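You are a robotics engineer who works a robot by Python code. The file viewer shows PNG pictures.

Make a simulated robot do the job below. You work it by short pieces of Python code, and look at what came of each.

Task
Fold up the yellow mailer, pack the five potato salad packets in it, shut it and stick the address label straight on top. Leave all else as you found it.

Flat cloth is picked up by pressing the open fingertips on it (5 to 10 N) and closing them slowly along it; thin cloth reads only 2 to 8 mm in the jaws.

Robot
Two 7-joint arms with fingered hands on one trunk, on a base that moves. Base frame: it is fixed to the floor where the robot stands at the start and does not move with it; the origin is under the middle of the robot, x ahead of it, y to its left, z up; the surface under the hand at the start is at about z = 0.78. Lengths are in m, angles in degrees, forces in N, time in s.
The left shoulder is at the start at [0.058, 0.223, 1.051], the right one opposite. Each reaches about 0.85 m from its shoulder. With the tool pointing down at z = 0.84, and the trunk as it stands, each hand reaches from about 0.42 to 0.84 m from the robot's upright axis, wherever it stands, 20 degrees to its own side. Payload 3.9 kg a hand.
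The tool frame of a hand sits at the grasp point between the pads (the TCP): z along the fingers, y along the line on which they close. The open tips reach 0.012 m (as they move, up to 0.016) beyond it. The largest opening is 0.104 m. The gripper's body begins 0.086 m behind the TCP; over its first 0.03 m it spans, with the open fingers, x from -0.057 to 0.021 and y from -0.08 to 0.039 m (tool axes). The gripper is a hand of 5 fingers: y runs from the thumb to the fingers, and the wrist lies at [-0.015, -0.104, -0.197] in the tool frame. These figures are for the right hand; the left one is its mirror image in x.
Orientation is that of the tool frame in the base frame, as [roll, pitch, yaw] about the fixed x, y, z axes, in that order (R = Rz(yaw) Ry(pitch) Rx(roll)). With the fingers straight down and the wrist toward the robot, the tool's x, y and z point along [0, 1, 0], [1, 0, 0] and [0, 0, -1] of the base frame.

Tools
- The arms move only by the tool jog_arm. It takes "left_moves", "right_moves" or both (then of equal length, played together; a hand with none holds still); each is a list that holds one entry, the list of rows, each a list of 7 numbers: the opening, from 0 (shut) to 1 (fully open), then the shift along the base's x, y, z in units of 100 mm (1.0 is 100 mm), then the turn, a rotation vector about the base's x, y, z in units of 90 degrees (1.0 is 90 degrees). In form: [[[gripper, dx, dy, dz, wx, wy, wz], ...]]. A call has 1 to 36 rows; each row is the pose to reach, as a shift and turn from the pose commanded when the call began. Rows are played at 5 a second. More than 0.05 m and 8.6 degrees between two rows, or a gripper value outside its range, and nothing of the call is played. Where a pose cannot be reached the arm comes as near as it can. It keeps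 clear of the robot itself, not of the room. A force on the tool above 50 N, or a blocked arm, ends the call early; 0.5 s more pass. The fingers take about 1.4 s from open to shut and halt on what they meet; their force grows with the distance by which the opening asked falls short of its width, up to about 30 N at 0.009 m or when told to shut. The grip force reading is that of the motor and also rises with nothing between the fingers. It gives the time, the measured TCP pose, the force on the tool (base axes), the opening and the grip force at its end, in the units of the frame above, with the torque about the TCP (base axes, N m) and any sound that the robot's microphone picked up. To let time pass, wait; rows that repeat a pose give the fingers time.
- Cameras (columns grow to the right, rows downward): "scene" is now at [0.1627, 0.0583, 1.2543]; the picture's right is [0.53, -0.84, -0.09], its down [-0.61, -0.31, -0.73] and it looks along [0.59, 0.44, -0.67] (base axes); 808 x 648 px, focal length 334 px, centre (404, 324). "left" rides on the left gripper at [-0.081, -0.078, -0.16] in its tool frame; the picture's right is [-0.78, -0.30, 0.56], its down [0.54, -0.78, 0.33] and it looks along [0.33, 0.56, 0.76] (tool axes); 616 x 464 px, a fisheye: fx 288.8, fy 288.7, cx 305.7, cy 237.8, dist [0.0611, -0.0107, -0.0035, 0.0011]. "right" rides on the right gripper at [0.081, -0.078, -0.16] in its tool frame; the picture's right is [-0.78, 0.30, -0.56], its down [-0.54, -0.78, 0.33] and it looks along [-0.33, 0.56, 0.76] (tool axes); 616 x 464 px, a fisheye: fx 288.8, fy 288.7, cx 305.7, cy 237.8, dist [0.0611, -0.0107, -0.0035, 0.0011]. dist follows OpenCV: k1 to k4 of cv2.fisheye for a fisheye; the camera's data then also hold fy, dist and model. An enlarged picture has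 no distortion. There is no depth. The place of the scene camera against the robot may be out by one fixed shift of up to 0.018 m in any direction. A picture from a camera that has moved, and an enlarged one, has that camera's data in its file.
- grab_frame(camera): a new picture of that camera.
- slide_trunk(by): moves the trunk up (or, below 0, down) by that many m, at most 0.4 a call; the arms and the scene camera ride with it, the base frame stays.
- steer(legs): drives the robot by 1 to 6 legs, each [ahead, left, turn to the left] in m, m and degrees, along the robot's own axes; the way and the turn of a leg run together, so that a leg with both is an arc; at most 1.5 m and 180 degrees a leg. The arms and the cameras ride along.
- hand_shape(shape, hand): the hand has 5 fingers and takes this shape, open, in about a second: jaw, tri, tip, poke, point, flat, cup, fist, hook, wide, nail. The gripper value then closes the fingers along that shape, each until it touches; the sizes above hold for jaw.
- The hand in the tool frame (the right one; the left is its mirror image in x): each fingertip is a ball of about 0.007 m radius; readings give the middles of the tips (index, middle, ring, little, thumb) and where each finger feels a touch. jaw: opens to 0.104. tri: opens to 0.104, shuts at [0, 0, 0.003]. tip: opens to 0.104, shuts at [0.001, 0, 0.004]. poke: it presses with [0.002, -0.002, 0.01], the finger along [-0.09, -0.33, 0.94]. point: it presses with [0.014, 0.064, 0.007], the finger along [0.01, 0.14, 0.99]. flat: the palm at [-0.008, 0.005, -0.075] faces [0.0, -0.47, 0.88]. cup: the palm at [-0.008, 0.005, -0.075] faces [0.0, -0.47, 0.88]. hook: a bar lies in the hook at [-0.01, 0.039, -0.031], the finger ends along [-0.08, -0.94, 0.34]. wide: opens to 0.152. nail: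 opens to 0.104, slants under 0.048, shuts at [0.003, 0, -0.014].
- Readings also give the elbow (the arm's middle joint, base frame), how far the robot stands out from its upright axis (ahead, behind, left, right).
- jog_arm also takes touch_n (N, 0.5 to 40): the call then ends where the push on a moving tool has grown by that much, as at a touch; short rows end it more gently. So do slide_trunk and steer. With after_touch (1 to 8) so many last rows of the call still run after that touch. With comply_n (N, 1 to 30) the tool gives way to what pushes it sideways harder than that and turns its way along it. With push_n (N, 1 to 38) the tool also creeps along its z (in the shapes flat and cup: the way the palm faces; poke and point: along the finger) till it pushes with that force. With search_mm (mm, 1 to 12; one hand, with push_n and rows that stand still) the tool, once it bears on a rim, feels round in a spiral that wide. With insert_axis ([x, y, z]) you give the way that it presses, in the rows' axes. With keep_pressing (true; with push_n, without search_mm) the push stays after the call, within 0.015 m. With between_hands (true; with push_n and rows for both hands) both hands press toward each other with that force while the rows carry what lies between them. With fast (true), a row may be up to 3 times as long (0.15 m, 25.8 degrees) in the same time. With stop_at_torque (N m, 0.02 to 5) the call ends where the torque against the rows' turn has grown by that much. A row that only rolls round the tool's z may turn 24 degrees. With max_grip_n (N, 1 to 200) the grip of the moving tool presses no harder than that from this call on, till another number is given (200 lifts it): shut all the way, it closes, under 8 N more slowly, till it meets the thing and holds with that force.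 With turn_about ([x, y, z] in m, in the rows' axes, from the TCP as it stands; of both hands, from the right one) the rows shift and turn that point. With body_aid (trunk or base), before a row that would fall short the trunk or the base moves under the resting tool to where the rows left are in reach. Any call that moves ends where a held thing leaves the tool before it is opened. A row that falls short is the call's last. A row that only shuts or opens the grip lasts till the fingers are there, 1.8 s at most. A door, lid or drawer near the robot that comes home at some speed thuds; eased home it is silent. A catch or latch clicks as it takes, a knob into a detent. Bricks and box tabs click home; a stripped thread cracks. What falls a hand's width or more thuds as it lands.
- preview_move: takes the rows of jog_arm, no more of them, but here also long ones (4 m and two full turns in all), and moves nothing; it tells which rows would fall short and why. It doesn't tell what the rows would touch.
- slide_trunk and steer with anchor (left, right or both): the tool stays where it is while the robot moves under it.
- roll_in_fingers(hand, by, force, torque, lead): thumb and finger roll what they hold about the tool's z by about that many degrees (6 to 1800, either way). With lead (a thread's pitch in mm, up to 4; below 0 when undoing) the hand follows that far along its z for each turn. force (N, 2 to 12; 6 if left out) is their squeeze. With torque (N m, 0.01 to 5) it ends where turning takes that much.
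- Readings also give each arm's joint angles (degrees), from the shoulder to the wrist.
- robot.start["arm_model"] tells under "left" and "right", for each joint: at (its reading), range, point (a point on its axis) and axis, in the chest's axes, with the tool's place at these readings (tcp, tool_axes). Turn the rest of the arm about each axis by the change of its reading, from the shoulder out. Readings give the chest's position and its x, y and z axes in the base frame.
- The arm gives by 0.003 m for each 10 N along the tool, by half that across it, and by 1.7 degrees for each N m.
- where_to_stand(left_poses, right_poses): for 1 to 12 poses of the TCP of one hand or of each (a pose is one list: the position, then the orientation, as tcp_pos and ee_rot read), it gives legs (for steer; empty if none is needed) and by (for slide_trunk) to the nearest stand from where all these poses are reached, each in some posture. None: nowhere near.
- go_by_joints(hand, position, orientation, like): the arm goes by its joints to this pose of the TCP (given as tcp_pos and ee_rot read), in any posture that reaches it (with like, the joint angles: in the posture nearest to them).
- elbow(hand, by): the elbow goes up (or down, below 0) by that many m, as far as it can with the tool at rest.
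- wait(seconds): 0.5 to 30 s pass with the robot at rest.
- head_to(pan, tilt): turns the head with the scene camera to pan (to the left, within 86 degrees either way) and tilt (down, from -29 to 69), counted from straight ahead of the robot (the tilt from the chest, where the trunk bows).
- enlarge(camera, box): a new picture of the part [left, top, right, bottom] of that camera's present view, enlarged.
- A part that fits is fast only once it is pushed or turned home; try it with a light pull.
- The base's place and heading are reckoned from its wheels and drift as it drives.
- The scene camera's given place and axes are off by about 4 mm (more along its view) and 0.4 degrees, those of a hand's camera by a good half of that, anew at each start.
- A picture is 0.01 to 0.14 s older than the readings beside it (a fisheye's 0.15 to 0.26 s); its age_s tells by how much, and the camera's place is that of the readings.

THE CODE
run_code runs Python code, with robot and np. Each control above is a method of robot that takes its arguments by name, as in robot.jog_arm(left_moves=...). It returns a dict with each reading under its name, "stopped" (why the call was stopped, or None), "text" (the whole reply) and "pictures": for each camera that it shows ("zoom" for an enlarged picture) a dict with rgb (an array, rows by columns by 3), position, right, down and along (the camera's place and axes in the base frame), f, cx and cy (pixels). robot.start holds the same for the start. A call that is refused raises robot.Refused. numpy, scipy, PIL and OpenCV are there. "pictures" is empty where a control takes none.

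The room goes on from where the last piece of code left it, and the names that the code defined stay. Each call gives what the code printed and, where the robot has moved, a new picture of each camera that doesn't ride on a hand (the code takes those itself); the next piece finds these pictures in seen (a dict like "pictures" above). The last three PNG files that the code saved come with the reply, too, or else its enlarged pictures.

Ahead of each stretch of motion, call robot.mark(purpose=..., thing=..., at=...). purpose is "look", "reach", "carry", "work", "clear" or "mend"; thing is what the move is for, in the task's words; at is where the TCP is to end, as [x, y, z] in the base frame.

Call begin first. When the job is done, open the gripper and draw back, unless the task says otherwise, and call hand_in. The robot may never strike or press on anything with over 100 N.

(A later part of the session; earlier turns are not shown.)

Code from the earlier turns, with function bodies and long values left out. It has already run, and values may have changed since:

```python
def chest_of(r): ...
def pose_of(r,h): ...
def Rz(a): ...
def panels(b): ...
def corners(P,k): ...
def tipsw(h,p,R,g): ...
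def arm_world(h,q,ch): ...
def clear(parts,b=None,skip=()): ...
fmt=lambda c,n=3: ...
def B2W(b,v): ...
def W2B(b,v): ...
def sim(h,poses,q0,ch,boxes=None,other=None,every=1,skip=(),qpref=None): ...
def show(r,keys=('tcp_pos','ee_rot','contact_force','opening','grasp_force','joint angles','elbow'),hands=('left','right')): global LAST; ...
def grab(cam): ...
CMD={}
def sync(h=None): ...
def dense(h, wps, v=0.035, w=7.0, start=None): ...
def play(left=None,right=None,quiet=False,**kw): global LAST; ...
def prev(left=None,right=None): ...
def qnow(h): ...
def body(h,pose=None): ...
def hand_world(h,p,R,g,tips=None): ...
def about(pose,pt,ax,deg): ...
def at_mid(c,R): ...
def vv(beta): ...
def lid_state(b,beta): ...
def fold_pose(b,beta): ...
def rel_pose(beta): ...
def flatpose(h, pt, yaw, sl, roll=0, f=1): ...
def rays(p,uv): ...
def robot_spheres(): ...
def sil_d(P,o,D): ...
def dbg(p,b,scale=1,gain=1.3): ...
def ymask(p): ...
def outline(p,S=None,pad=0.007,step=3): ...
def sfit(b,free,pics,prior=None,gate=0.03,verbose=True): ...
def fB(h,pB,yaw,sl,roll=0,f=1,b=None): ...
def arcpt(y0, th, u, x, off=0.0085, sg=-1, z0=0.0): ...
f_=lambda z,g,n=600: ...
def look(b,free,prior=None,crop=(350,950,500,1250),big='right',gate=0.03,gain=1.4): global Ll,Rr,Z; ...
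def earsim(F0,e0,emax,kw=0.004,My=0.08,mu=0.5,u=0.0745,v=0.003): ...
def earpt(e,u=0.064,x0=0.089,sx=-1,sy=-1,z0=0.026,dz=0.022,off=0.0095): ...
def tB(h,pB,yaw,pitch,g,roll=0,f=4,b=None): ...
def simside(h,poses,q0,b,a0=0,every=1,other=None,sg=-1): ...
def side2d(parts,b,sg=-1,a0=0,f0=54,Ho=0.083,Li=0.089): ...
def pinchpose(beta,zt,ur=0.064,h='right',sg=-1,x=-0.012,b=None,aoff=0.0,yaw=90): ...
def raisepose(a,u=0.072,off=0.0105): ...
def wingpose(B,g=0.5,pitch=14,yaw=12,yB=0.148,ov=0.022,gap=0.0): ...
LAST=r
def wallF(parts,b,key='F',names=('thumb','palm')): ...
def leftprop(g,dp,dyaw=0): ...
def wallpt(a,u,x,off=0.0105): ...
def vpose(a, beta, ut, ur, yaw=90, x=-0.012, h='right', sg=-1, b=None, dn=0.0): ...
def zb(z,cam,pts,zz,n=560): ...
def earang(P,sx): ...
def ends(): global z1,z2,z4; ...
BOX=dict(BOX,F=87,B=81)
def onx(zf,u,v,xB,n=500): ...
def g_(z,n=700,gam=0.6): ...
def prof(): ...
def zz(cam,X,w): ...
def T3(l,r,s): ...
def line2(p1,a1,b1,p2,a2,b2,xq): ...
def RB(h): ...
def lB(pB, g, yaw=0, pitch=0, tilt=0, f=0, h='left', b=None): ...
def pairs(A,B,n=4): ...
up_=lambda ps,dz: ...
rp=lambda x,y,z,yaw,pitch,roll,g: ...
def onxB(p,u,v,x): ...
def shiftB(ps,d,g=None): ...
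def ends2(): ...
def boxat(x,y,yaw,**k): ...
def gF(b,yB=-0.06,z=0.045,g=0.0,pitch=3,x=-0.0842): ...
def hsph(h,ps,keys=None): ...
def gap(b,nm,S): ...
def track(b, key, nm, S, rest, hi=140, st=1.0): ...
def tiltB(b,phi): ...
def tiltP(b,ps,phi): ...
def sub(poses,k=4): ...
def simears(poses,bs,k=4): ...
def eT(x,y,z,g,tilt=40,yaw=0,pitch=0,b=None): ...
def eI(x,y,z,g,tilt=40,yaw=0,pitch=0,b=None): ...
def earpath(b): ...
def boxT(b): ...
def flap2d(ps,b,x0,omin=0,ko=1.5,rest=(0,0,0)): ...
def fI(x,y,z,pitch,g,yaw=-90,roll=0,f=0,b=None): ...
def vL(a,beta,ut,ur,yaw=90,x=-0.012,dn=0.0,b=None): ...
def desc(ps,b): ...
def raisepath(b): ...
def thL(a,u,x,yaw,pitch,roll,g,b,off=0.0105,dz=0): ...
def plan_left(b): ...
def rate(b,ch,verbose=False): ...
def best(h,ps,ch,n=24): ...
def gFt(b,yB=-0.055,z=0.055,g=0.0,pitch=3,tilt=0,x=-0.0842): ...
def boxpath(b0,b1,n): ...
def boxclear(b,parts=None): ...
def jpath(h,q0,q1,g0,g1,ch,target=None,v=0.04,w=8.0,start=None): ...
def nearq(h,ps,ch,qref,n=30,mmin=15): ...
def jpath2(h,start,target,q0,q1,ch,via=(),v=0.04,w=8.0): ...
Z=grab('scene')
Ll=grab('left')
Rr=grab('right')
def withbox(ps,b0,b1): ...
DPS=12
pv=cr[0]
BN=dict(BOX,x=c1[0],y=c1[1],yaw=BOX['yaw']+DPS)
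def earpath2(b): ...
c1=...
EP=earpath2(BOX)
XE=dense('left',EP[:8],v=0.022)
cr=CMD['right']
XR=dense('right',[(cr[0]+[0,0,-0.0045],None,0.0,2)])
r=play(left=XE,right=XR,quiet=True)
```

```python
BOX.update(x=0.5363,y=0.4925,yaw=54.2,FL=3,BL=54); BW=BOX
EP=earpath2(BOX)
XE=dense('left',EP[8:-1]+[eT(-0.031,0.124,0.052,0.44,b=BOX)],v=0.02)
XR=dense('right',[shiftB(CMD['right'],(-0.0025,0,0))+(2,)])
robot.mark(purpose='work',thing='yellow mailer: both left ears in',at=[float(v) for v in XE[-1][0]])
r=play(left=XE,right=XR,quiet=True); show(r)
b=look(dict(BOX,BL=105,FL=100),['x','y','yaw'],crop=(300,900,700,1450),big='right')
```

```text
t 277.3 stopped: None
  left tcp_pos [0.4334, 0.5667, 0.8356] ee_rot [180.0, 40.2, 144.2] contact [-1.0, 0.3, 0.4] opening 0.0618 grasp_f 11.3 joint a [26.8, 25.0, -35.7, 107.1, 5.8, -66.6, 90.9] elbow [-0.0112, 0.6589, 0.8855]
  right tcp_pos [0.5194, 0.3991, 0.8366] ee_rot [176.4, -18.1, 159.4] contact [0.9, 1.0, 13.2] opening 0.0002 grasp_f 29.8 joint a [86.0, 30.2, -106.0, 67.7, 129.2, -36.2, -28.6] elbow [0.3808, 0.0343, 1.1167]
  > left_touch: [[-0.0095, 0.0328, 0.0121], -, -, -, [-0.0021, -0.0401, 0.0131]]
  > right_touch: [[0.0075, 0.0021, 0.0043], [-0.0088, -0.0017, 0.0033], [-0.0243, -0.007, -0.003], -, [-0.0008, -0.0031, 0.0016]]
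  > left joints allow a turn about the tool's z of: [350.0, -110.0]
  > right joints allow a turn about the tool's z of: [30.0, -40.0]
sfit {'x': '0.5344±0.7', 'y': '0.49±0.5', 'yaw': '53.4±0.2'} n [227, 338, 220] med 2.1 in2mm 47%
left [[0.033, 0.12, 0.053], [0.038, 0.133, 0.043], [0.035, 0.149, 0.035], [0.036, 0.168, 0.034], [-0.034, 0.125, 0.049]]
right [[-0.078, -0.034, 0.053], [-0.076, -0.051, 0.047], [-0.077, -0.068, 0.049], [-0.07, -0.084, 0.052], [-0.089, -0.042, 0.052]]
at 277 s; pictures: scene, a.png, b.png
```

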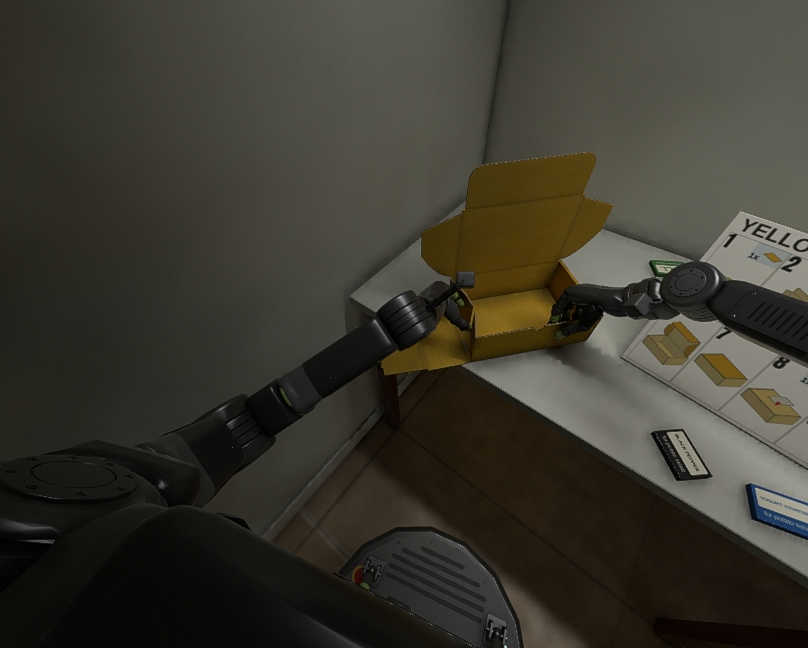

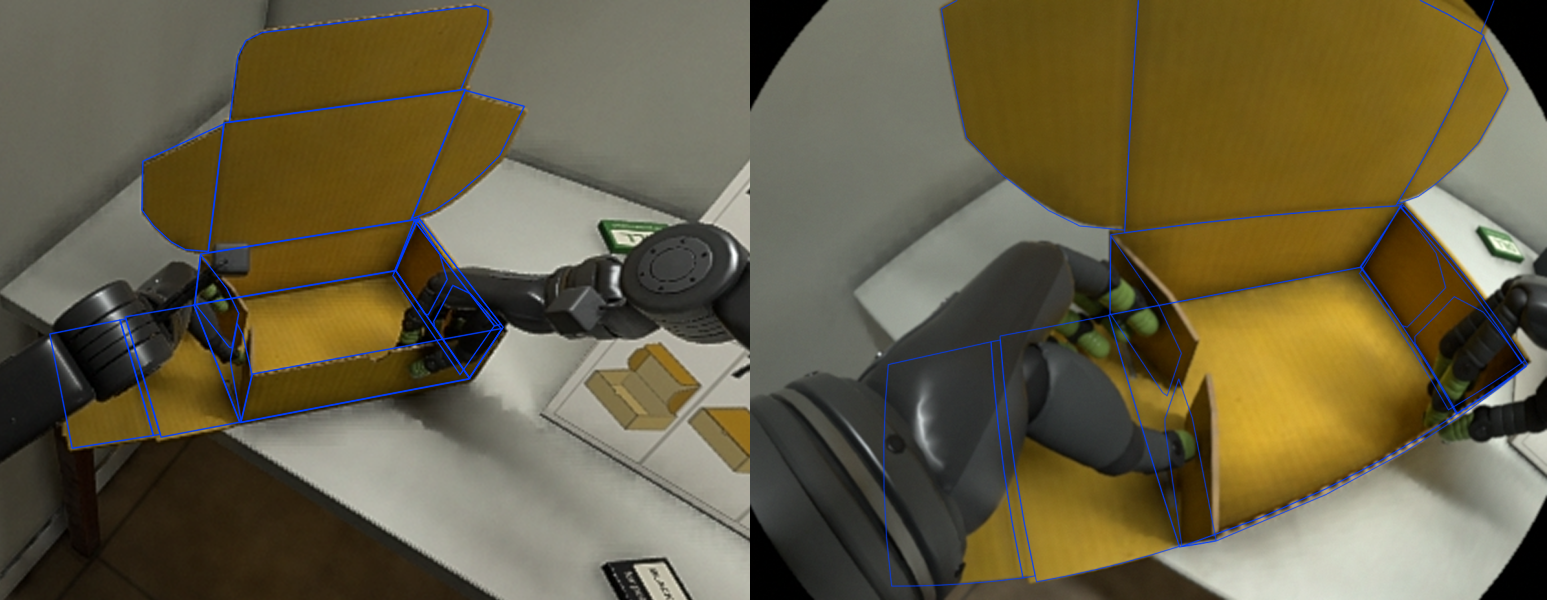

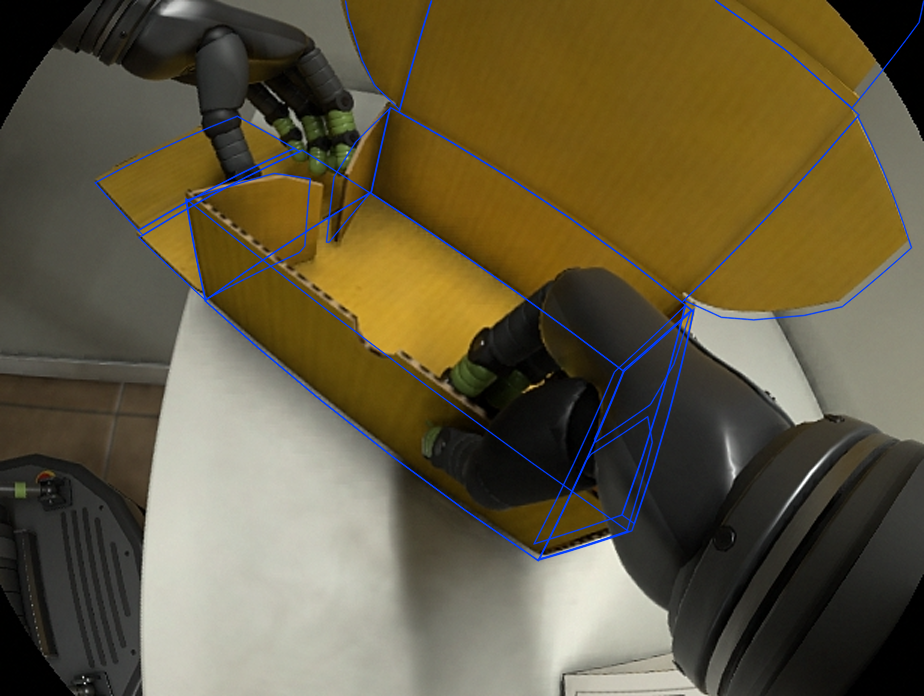

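```python
BOX.update(x=0.5355,y=0.491,yaw=53.8,FL=106,BL=108); BW=BOX
PHI=30; SH=0.018
rh=(*pose_of(LAST,'right'),0.0)
def shB(b,dy): p=B2W(b,(0,dy,0)); return dict(b,x=p[0],y=p[1])
def rtilt(phi,sh,over=0):
    ps=tiltP(BOX,rh,phi); ps=shiftB(ps,(0,sh,0)); return about(ps,ps[0],Rz(BOX['yaw'])@np.array([1.,0,0]),-over)
def lhold(phi,sh,y=0.130,z=0.058,tilt=52,g=0.47):
    q=tiltP(BOX,(B2W(BOX,(0.032,y,z)),np.eye(3),0),phi)[0]; q=W2B(BOX,q); return eI(q[0],q[1]+sh,q[2],g,tilt=tilt,b=BOX)
N=6; ts=np.arange(1,N+1)/N
XR=[rtilt(PHI*t,SH*t,7*t) for t in ts]
XL=[lhold(PHI*t,SH*t,0.122+0.006*t,0.054+0.004*t,40+12*t) for t in ts]
BS=[tiltB(shB(BOX,SH*t),PHI*t) for t in ts]; ch=chest_of(LAST)
QL=sim('left',XL,qnow('left'),ch,BS,None,skip=('FL','BL','table'),every=2)
oL=[{**hand_world('left',*p),**arm_world('left',q,ch)} for p,q in zip(XL,QL)]
QR=sim('right',XR,qnow('right'),ch,BS,oL,skip=('F','table'),every=1)
b_=dict(BS[-1]); S,nm=hsph('left',XL[-1]); print([track(dict(b_,**{e:130}),e,e,S,50) for e in ('FL','BL')])
prev(right=XR)
```

```text
0 [0.425 0.573 0.836] e0 [ 25  27 -34 109   7 -64  91] m35 | ring/oL:27 lit/oL:28 idx/wL:30 idx/B:34
2 [0.41  0.583 0.835] e0 [ 20  31 -32 111   8 -58  93] m33 | lit/oL:24 ring/oL:24 idx/wL:30 lit/sL:31
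4 [0.396 0.594 0.832] e0 [ 15  33 -29 112   9 -51  95] m32 | lit/oL:18 ring/oL:20 lit/sL:21 lit/iL:24
5 [0.389 0.599 0.83 ] e0 [ 13  34 -27 112   9 -47  96] m32 | lit/oL:14 lit/sL:15 ring/oL:17 lit/iL:18
0 [0.513 0.404 0.851] e0 [  93   29 -114   75  122  -31  -18] m33 | lit/iR:18 lit/sR:18 lit/oR:24 lit/FR:25 | other idx/thumb:150
1 [0.505 0.41  0.865] e0 [ 101   26 -123   80  115  -26   -6] m24 | lit/sR:19 lit/iR:19 lit/oR:25 lit/FR:27 | other idx/thumb:150
2 [0.496 0.416 0.878] e0 [ 109   21 -132   85  107  -22    7] m15 | lit/sR:21 lit/iR:21 lit/oR:27 lit/FR:28 | other idx/thumb:151
3 [0.487 0.423 0.891] e0 [ 117   14 -140   89   98  -18   23] m7 | lit/iR:22 lit/sR:22 lit/oR:28 lit/FR:29 | other cam/cam:147
4 [0.476 0.431 0.902] e0 [ 124    6 -146   93   89  -17   39] m1 | lit/sR:23 lit/iR:23 lit/oR:29 lit/FR:31 | other cam/cam:137
5 [0.465 0.439 0.913] e0 [ 127    1 -146   95   80  -21   50] m1 | lit/sR:25 lit/iR:25 lit/oR:31 lit/FR:32 | other cam/cam:126
[(91.0, 81), (97.0, 0)]
every row is in reach
at 278 s; pictures: scene
```

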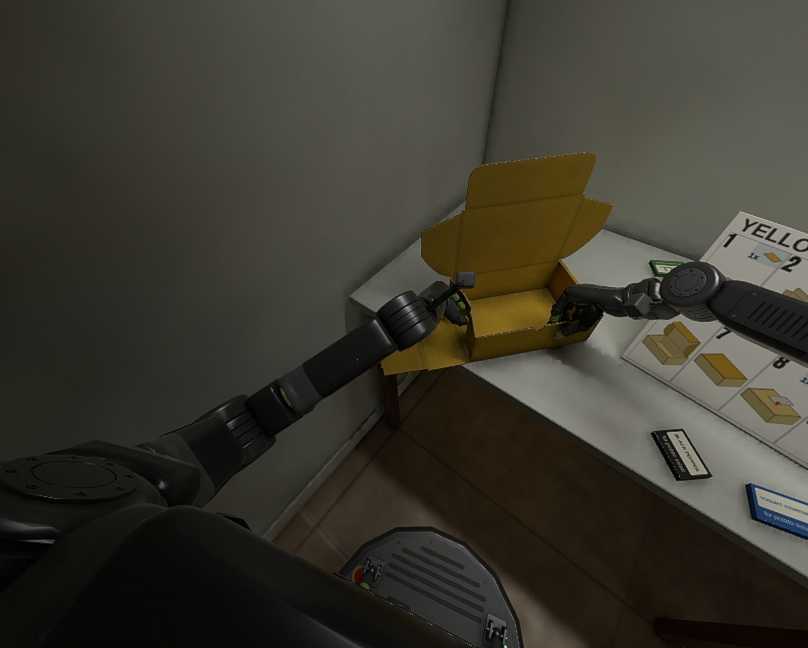

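```python
XL=[lhold(PHI*t,SH*t,0.121+0.002*t,0.054+0.004*t,40+12*t) for t in ts]
robot.mark(purpose='work',thing='yellow mailer: tip it so the left side wall traps the ears',at=[float(v) for v in XR[-1][0]])
r=play(left=XL,right=XR,quiet=True); show(r)
bt=dict(BS[-1],FL=98,BL=102)
b=look(bt,None,crop=(250,850,700,1450),big='right')
```

```text
t 279.6 stopped: None
  left tcp_pos [0.3931, 0.5951, 0.8295] ee_rot [179.8, 51.9, 143.6] contact [-1.9, 0.8, -0.4] opening 0.0498 grasp_f 0.0 joint a [13.5, 33.3, -27.8, 112.3, 8.0, -48.1, 95.5] elbow [-0.0935, 0.6772, 0.8884]
  right tcp_pos [0.4632, 0.4376, 0.9021] ee_rot [-173.4, 17.3, 159.3] contact [2.0, -1.6, 1.0] opening 0.0002 grasp_f 30.3 joint a [112.8, 14.6, -126.2, 95.2, 70.0, -40.9, 41.5] elbow [0.3648, 0.1137, 1.2571]
  > left_touch: [[-0.0101, 0.033, 0.0121], -, -, -, [-0.0039, -0.0374, 0.0124]]
  > right_touch: [[0.0071, 0.0024, 0.004], [-0.0087, -0.003, 0.0032], [-0.0255, -0.0079, -0.0025], -, [-0.0019, -0.0044, 0.0022]]
  > left joints allow a turn about the tool's z of: [330.0, -120.0]
  > right joints allow a turn about the tool's z of: [150.0, -110.0]
left [[0.031, 0.135, -0.014], [0.031, 0.145, -0.028], [0.032, 0.159, -0.038], [0.033, 0.177, -0.042], [-0.034, 0.139, -0.019]]
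right [[-0.082, -0.002, 0.05], [-0.08, -0.019, 0.056], [-0.082, -0.032, 0.068], [-0.074, -0.043, 0.08], [-0.094, -0.011, 0.055]]
at 280 s; pictures: scene, a.png, b.png
```

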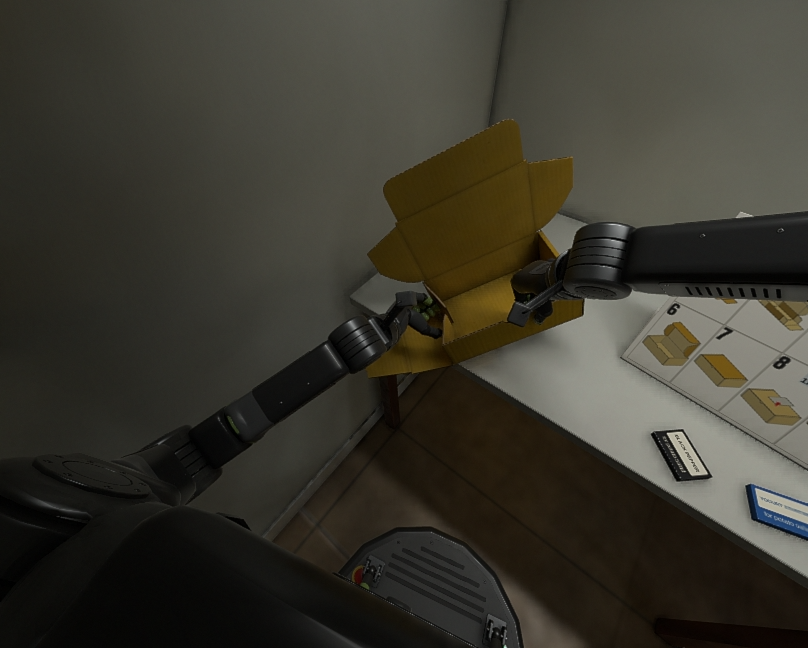

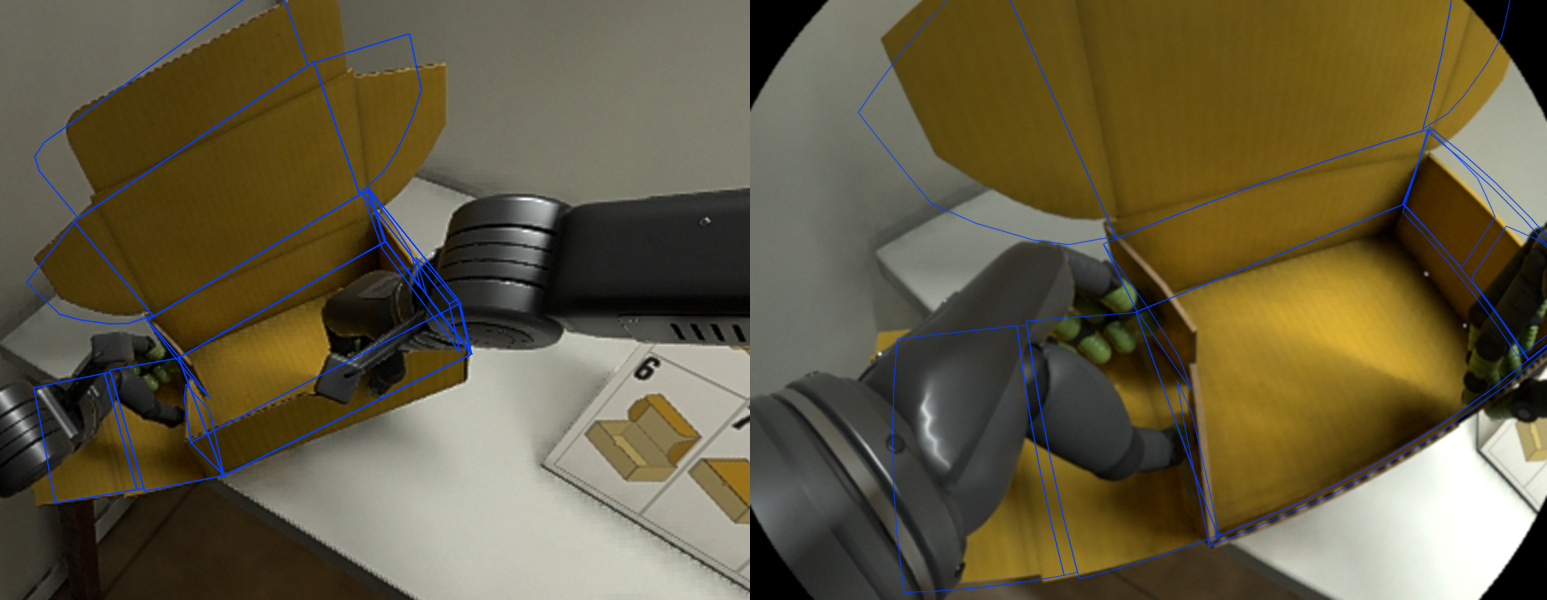

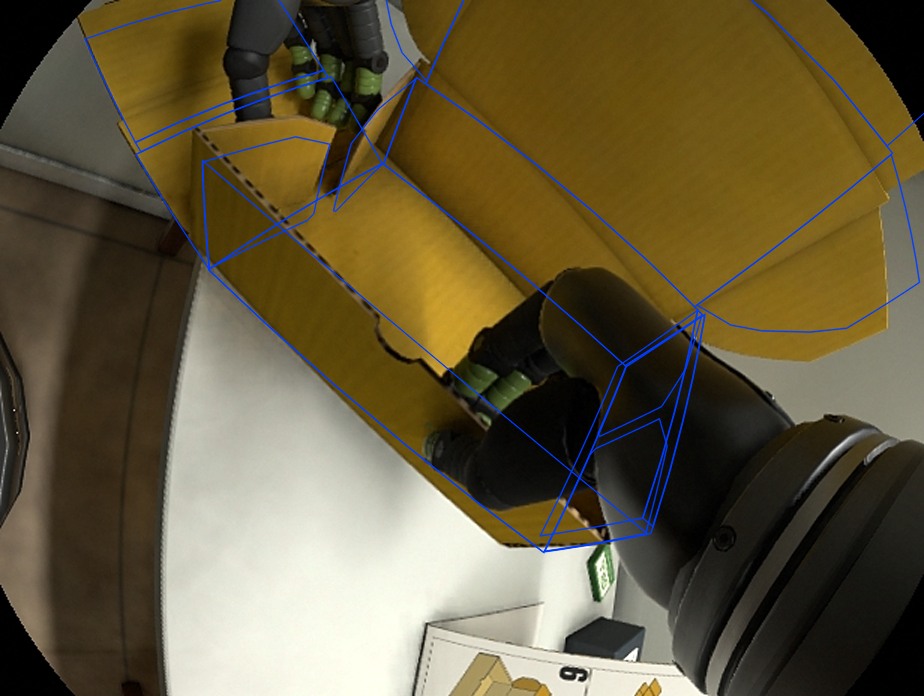

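```python
print(LAST['text'][-900:])
b=dict(bt,roll=-21,oL=26,z=bt['z']-0.012,pitch=0)
for gt in (0.05,0.02): b=sfit(b,['x','y','z','yaw','roll','pitch','oL'],[Z,Ll,Rr],gate=gt)
b=look(b,None,crop=(200,800,700,1450),big='right')
Tm=boxT(b); print('hinge ends',[np.round(W2B(BOX,Tm[:3,:3]@[x,0.1262,0]+Tm[:3,3]),4) for x in (-0.083,0.083)])
P=panels(b); print('outer corners',np.round([W2B(BOX,c) for c in corners(P,'oL')],3).tolist(),'inner',np.round([W2B(BOX,c) for c in corners(P,'iL')],3).tolist())
```

```text
oment: [0.23, 0.06, -0.18]
right_opening: 0.0002
right_grasp_force: 30.3
right_shape: jaw
right_fingertips: [[0.0063, 0.0054, 0.0035], [-0.0114, 0.0033, 0.003], [-0.0262, -0.003, -0.004], [-0.0418, 0.0003, -0.0125], [-0.0003, -0.0081, 0.0017]]
right_touch: [[0.0071, 0.0024, 0.004], [-0.0087, -0.003, 0.0032], [-0.0255, -0.0079, -0.0025], -, [-0.0019, -0.0044, 0.0022]]
right_joint angles: [112.8, 14.6, -126.2, 95.2, 70.0, -40.9, 41.5]
right_elbow: [0.3648, 0.1137, 1.2571]
left joints allow a turn about the tool's z of: [330.0, -120.0]
right joints allow a turn about the tool's z of: [150.0, -110.0]
trunk travel left (down, up): [-0.274, 0.118]
robot x, y, heading: [-0.0443, 0.2753, 20.0]
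stands out: [0.581, 0.382, 0.473, 0.361]
chest position: [-0.0562, 0.2684, 1.1598]
chest axes: [[0.9374, 0.3444, -0.0518], [-0.3449, 0.9386, -0.0008], [0.0484, 0.0186, 0.9987]]
head pan, tilt: [22.0, 48.0]
sfit {'x': '0.5047±1.2', 'y': '0.5132±0.8', 'z': '0.836±0.6', 'yaw': '53.1±0.4', 'roll': '-21.9±0.3', 'pitch': '0.0±0.4', 'oL': '16.8±1.5'} n [240, 524, 194] med 2.4 in2mm 46%
sfit {'x': '0.5044±1.1', 'y': '0.5134±0.8', 'z': '0.8361±0.6', 'yaw': '53.1±0.4', 'roll': '-21.8±0.3', 'pitch': '0.0±0.3', 'oL': '16.6±1.5'} n [240, 462, 183] med 2.0 in2mm 50%
left [[0.03, 0.132, -0.004], [0.03, 0.142, -0.018], [0.03, 0.156, -0.028], [0.031, 0.174, -0.032], [-0.036, 0.136, -0.009]]
right [[-0.082, -0.007, 0.06], [-0.079, -0.023, 0.066], [-0.081, -0.036, 0.078], [-0.074, -0.047, 0.09], [-0.093, -0.015, 0.065]]
hinge ends [array([-0.0819,  0.1565,  0.0062]), array([0.0841, 0.1545, 0.0062])]
outer corners [[0.084, 0.155, 0.006], [0.085, 0.236, -0.001], [-0.081, 0.238, -0.001], [-0.082, 0.157, 0.006]] inner [[0.081, 0.243, -0.002], [0.079, 0.325, -0.009], [-0.073, 0.327, -0.009], [-0.077, 0.245, -0.002]]
at 280 s; pictures: a.png, b.png
```

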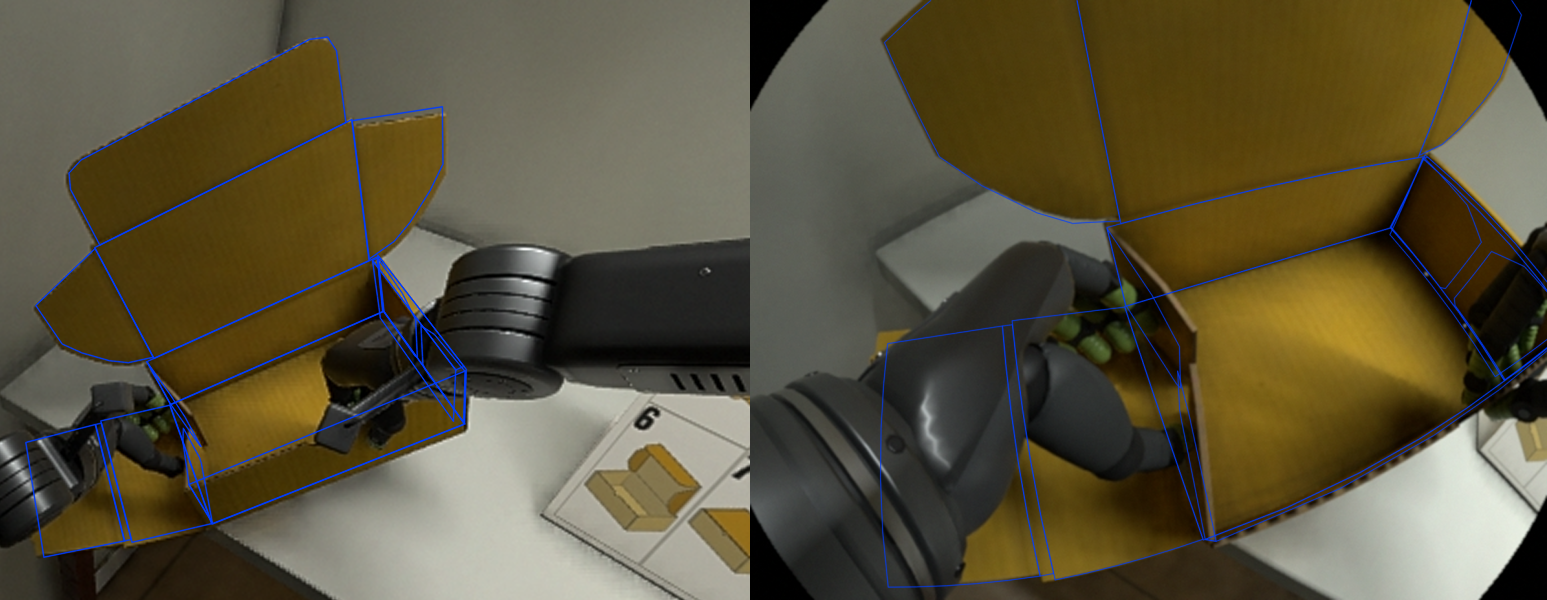

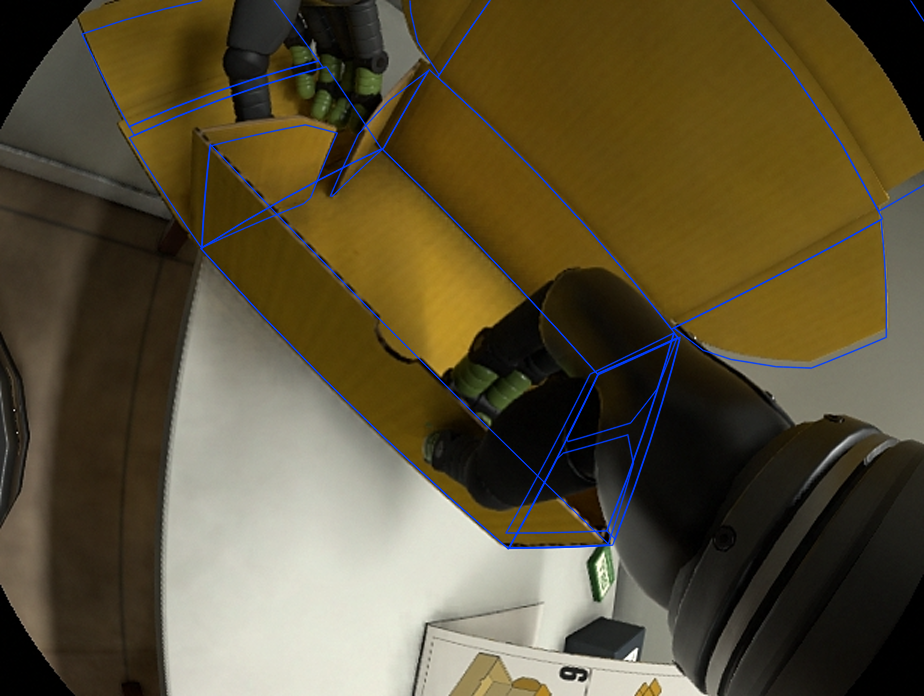

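```python
bt=b; sync('right') if False else None
print(np.round(CMD['right'][0],4),np.round(CMD['left'][0],4))
cl=CMD['left']
XL=dense('left',[shiftB(cl,(-0.002,0.036,0.004),0.52)+(3,)])
robot.mark(purpose='clear',thing='yellow mailer: left ears',at=[float(v) for v in XL[-1][0]])
r=play(left=XL,quiet=True); show(r)
Z=grab('scene'); Ll=grab('left'); Rr=grab('right')
b=dict(bt,FL=84,BL=84); b=sfit(b,['x','y','z','yaw','roll','pitch','oL'],[Z,Ll,Rr],gate=0.02)
b=look(b,None,crop=(200,800,700,1450),big='left')
```

```text
[0.4632 0.4376 0.9021] [0.393  0.596  0.8321]
t 281.5 stopped: None
  left tcp_pos [0.3627, 0.6153, 0.8358] ee_rot [179.8, 51.9, 143.6] contact [0.3, 0.4, -0.3] opening 0.0542 grasp_f 0.0 joint a [8.5, 38.9, -24.2, 116.8, 10.8, -46.5, 96.1] elbow [-0.126, 0.6924, 0.9]
  right tcp_pos [0.4618, 0.4389, 0.9011] ee_rot [-173.2, 17.3, 159.4] contact [0.2, -0.2, 0.7] opening 0.0002 grasp_f 29.9 joint a [112.7, 14.5, -126.1, 95.1, 70.3, -40.8, 41.1] elbow [0.3654, 0.1178, 1.2546]
  > right_touch: [[0.0071, 0.0012, 0.0045], [-0.0089, -0.0026, 0.0038], [-0.0262, -0.0071, -0.0032], -, [-0.0024, -0.0039, 0.0012]]
  > left joints allow a turn about the tool's z of: [330.0, -120.0]
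sfit {'x': '0.4903±1.0', 'y': '0.5198±0.8', 'z': '0.8365±0.7', 'yaw': '57.1±0.4', 'roll': '-18.9±0.3', 'pitch': '-0.6±0.4', 'oL': '13.2±1.8'} n [257, 487, 150] med 1.7 in2mm 51%
left [[0.044, 0.151, 0.001], [0.045, 0.161, -0.012], [0.046, 0.174, -0.022], [0.049, 0.192, -0.027], [-0.024, 0.159, -0.003]]
right [[-0.081, -0.015, 0.059], [-0.078, -0.031, 0.065], [-0.08, -0.045, 0.075], [-0.074, -0.055, 0.089], [-0.091, -0.023, 0.064]]
at 282 s; pictures: scene, a.png, b.png
```

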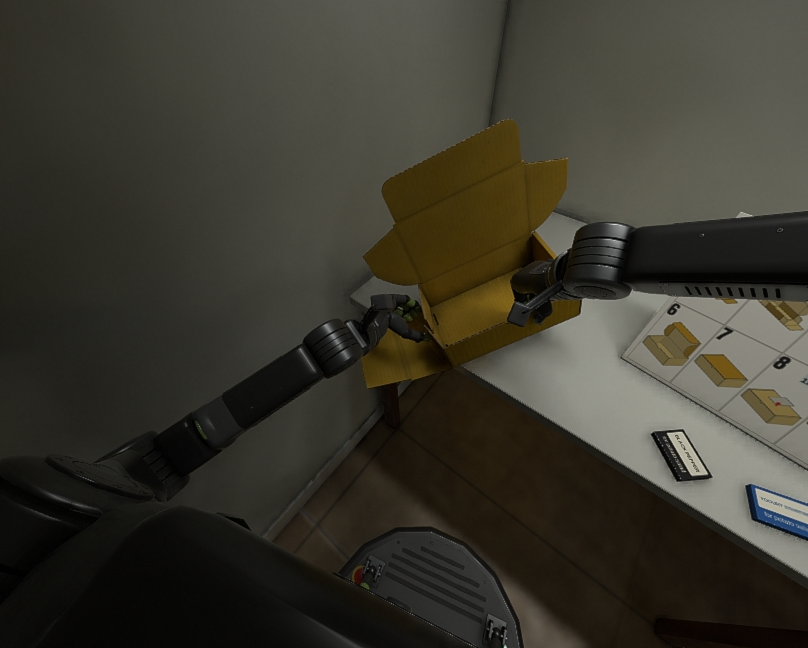

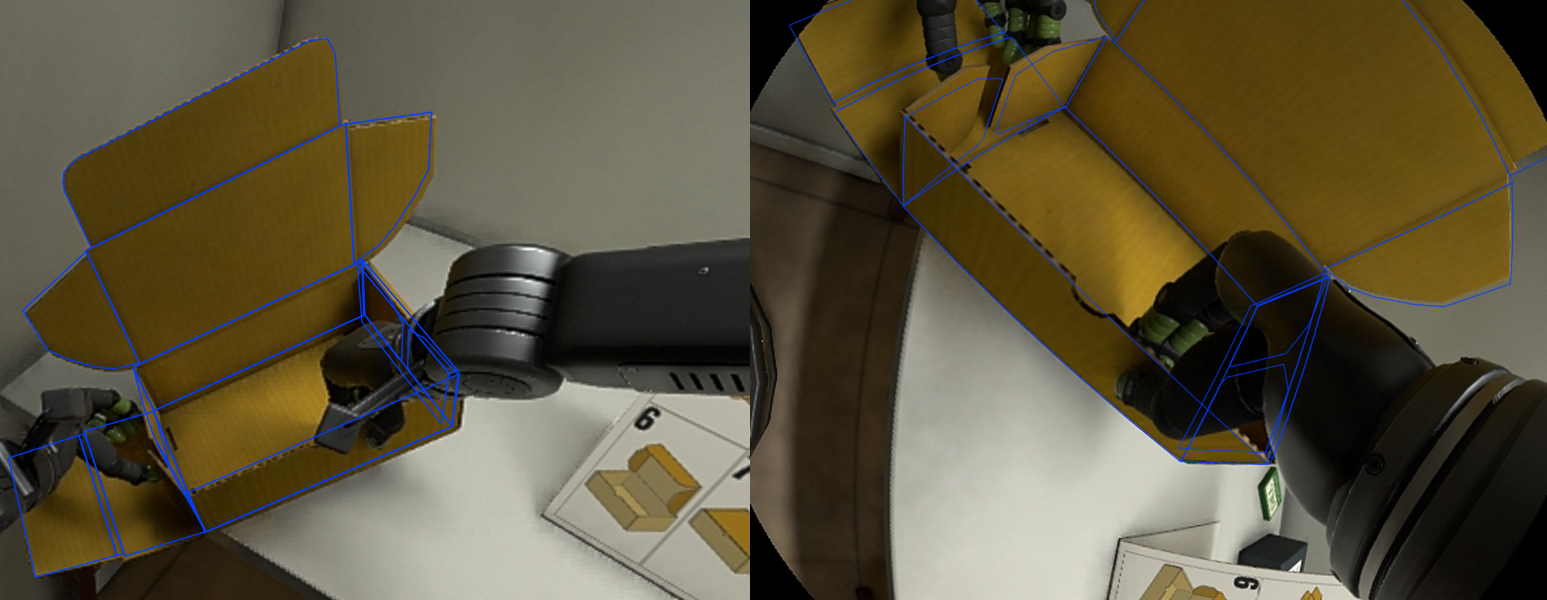

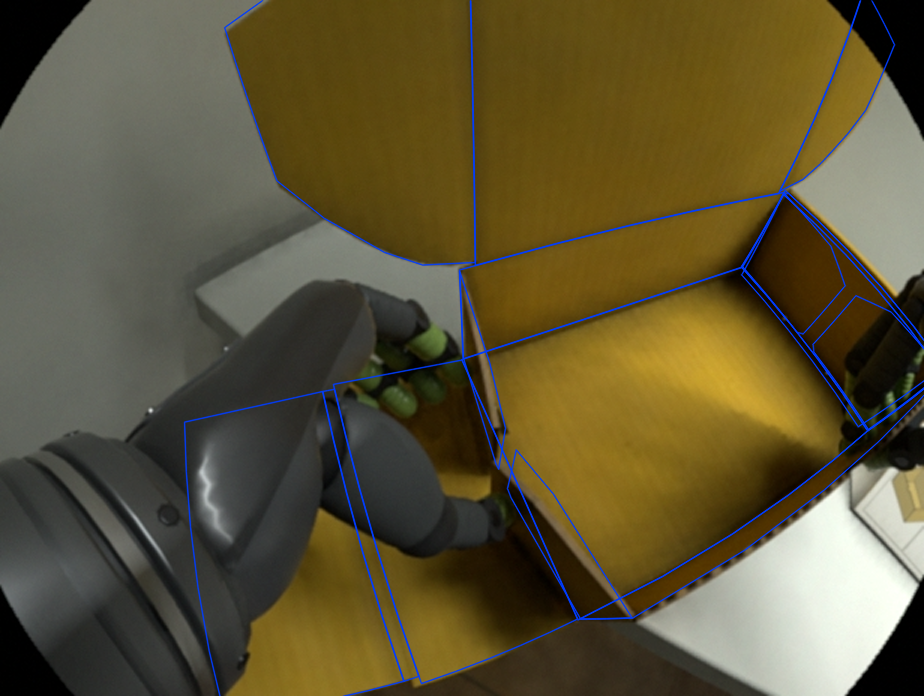

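```python
bt=dict(b,FL=80,BL=82); Tm=boxT(bt); hp=Tm[:3,:3]@[0,0.1262,0]+Tm[:3,3]; c_=hp-Rz(bt['yaw'])@[0,0.1262,0]
BL0=dict(BOX,x=c_[0],y=c_[1],yaw=bt['yaw'],FL=82,BL=82,oL=0,sL=0,iL=0); print('hinge z',round(hp[2]-0.783,4),np.round(c_,4))
P=panels(bt); print('outer',np.round([W2B(BL0,c) for c in corners(P,'oL')],3).tolist(),'inner',np.round([W2B(BL0,c) for c in corners(P,'iL')],3).tolist())
def outpath(b):
    return [eI(-0.005,0.205,0.052,0.3,tilt=58,b=b),eI(-0.135,0.225,0.040,0.1,tilt=74,yaw=4,b=b),tB('left',(-0.165,0.212,-0.022),-80,88,0.08,90,b=b),thL(0,0.070,-0.100,-80,91,90,0.08,b,dz=-0.030),thL(0,0.070,-0.062,-80,91,90,0.08,b,dz=-0.026)]
XO=dense('left',outpath(BL0),v=0.035,w=8)
QL=sim('left',XO,qnow('left'),chest_of(LAST),bt,body('right'),every=1)
prev(left=XO)
```

```text
hinge z 0.0126 [0.4962 0.5165 0.7956]
outer [[0.083, 0.126, 0.013], [0.083, 0.208, 0.005], [-0.083, 0.208, 0.004], [-0.083, 0.126, 0.012]] inner [[0.079, 0.215, 0.005], [0.076, 0.296, -0.004], [-0.076, 0.296, -0.005], [-0.079, 0.215, 0.003]]
0 [0.333 0.612 0.834] e0 [  0  39 -20 121   7 -42 100] m23 | lit/iL:13 lit/sL:15 ring/oL:15 ring/sL:16 | other cam/cam:161
1 [0.304 0.608 0.832] e0 [ -9  39 -15 124   2 -38 103] m20 | lit/iL:11 ring/iL:15 ring/sL:16 ring/oL:20 | other cam/cam:182
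2 [0.284 0.585 0.829] e0 [-16  35 -14 126  -3 -33 105] m18 | lit/iL:6 ring/iL:11 ring/sL:15 ring/oL:19 | other cam/cam:192
3 [0.263 0.563 0.825] e0 [-23  30 -12 128  -7 -28 107] m16 | lit/iL:1 ring/iL:7 ring/sL:14 ring/oL:19 | other cam/cam:207
4 [0.243 0.54  0.822] e0 [-29  25 -11 128 -11 -21 107] m16 | lit/iL:9 ring/iL:14 ring/sL:25 mid/iL:25 | other idx/idx:222
5 [0.223 0.518 0.819] e0 [-35  20 -11 128 -15 -13 108] m16 | ring/iL:34 lit/iL:35 mid/iL:42 mid/sL:50 | other idx/cam:230
6 [0.225 0.514 0.8  ] e0 [-36  10  -8 121 -19  -2 107] m23 | ring/iL:32 mid/iL:34 lit/iL:40 idx/iL:41 | other idx/idx:241
7 [0.228 0.509 0.78 ] e0 [-35   2  -6 113 -21   9 105] m25 | mid/iL:36 idx/iL:36 ring/iL:40 idx/oL:44 | other idx/idx:246
8 [0.231 0.505 0.761] e0 [-33  -6  -2 104 -22  21 103] m17 | idx/iL:40 mid/iL:46 idx/oL:49 idx/sL:49 | other idx/idx:252
9 [0.255 0.528 0.752] e0 [-27  -4  -1  99 -20  21 105] m19 | idx/iL:17 idx/sL:26 idx/oL:27 mid/iL:32 | other idx/idx:244
10 [0.279 0.551 0.742] e0 [-21  -3   0  93 -19  23 106] m20 | idx/iL:18 palm/iL:20 idx/sL:27 idx/oL:29 | other idx/idx:241
11 [0.29  0.567 0.744] e0 [-19  -1   0  92 -19  22 108] m22 | palm/iL:12 idx/iL:14 idx/sL:26 idx/oL:27 | other idx/idx:240
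12 [0.3   0.583 0.746] e0 [-17   1   1  91 -18  20 109] m24 | palm/iL:10 idx/iL:12 thumb/iL:16 idx/sL:24 | other thumb/idx:239
every row is in reach
at 282 s; pictures: scene
```

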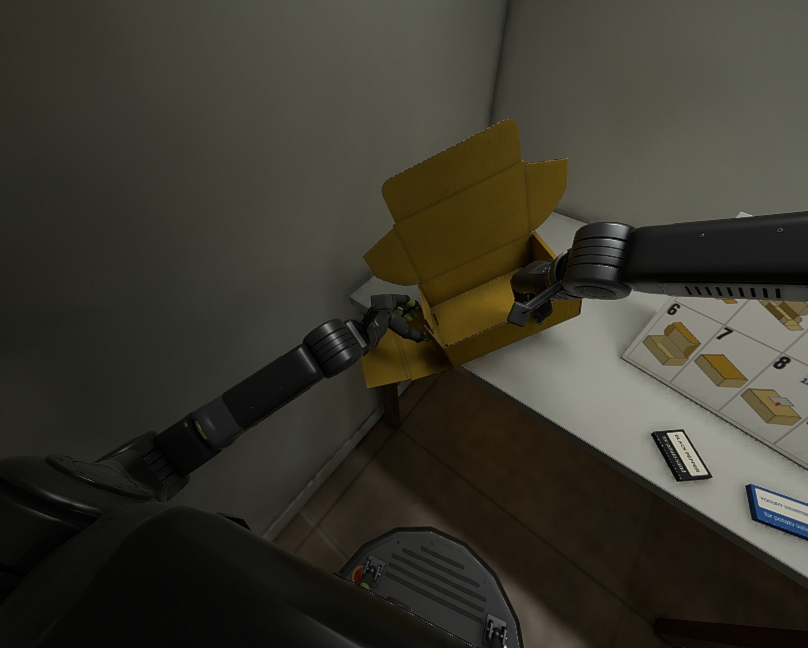

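```python
W_=outpath(BL0); W_[0]=eI(-0.005,0.200,0.060,0.3,tilt=58,b=BL0); W_[1]=eI(-0.130,0.215,0.054,0.1,tilt=72,yaw=4,b=BL0); W_[2]=tB('left',(-0.158,0.205,-0.020),-80,88,0.08,90,b=BL0)
XO=dense('left',W_,v=0.035,w=8)
print([fmt(clear(hand_world('left',*p),bt),1) for p in XO])
robot.mark(purpose='reach',thing='yellow mailer: left side wall, from below',at=[float(v) for v in XO[-1][0]])
r=play(left=XO,quiet=True); show(r)
Z=grab('scene'); Ll=grab('left'); Rr=grab('right')
b=sfit(bt,['x','y','z','yaw','roll','pitch','oL'],[Z,Ll,Rr],gate=0.02)
b=look(b,None,crop=(200,800,700,1450),big='right')
```

```text
['lit/iL:17', 'lit/iL:19', 'lit/iL:15', 'lit/iL:12', 'lit/iL:16', 'lit/iL:36', 'ring/iL:28', 'mid/iL:29', 'idx/iL:33', 'idx/iL:15', 'idx/iL:18', 'palm/iL:12', 'palm/iL:10']
t 284.6 stopped: None
  left tcp_pos [0.2999, 0.581, 0.7433] ee_rot [-11.4, 89.1, -34.3] contact [0.1, 0.3, 0.0] opening 0.0086 grasp_f 0.1 joint a [-16.9, 3.1, -2.3, 91.3, -8.3, 19.8, 100.5] elbow [-0.1897, 0.4749, 0.8418]
  right tcp_pos [0.4629, 0.4366, 0.9023] ee_rot [-173.2, 17.3, 159.5] contact [-0.7, 0.9, -0.5] opening 0.0002 grasp_f 30.1 joint a [112.8, 14.6, -126.1, 95.2, 70.4, -40.9, 40.9] elbow [0.3665, 0.1137, 1.2564]
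  > right_touch: [[0.007, 0.0009, 0.0027], [-0.0097, -0.0033, 0.0037], [-0.0258, -0.0065, -0.0018], -, [-0.0008, -0.0036, 0.0019]]
  > left joints allow a turn about the tool's z of: [360.0, -220.0]
sfit {'x': '0.487±0.9', 'y': '0.5207±0.7', 'z': '0.8362±0.7', 'yaw': '58.4±0.3', 'roll': '-18.3±0.2', 'pitch': '0.1±0.3', 'oL': '9.8±0.6'} n [264, 356, 166] med 1.4 in2mm 58%
left [[-0.035, 0.189, -0.087], [-0.035, 0.189, -0.104], [-0.034, 0.193, -0.121], [-0.035, 0.204, -0.135], [-0.058, 0.187, -0.092]]
right [[-0.082, -0.018, 0.061], [-0.079, -0.035, 0.066], [-0.081, -0.048, 0.077], [-0.076, -0.059, 0.09], [-0.093, -0.026, 0.065]]
at 285 s; pictures: scene, a.png, b.png
```

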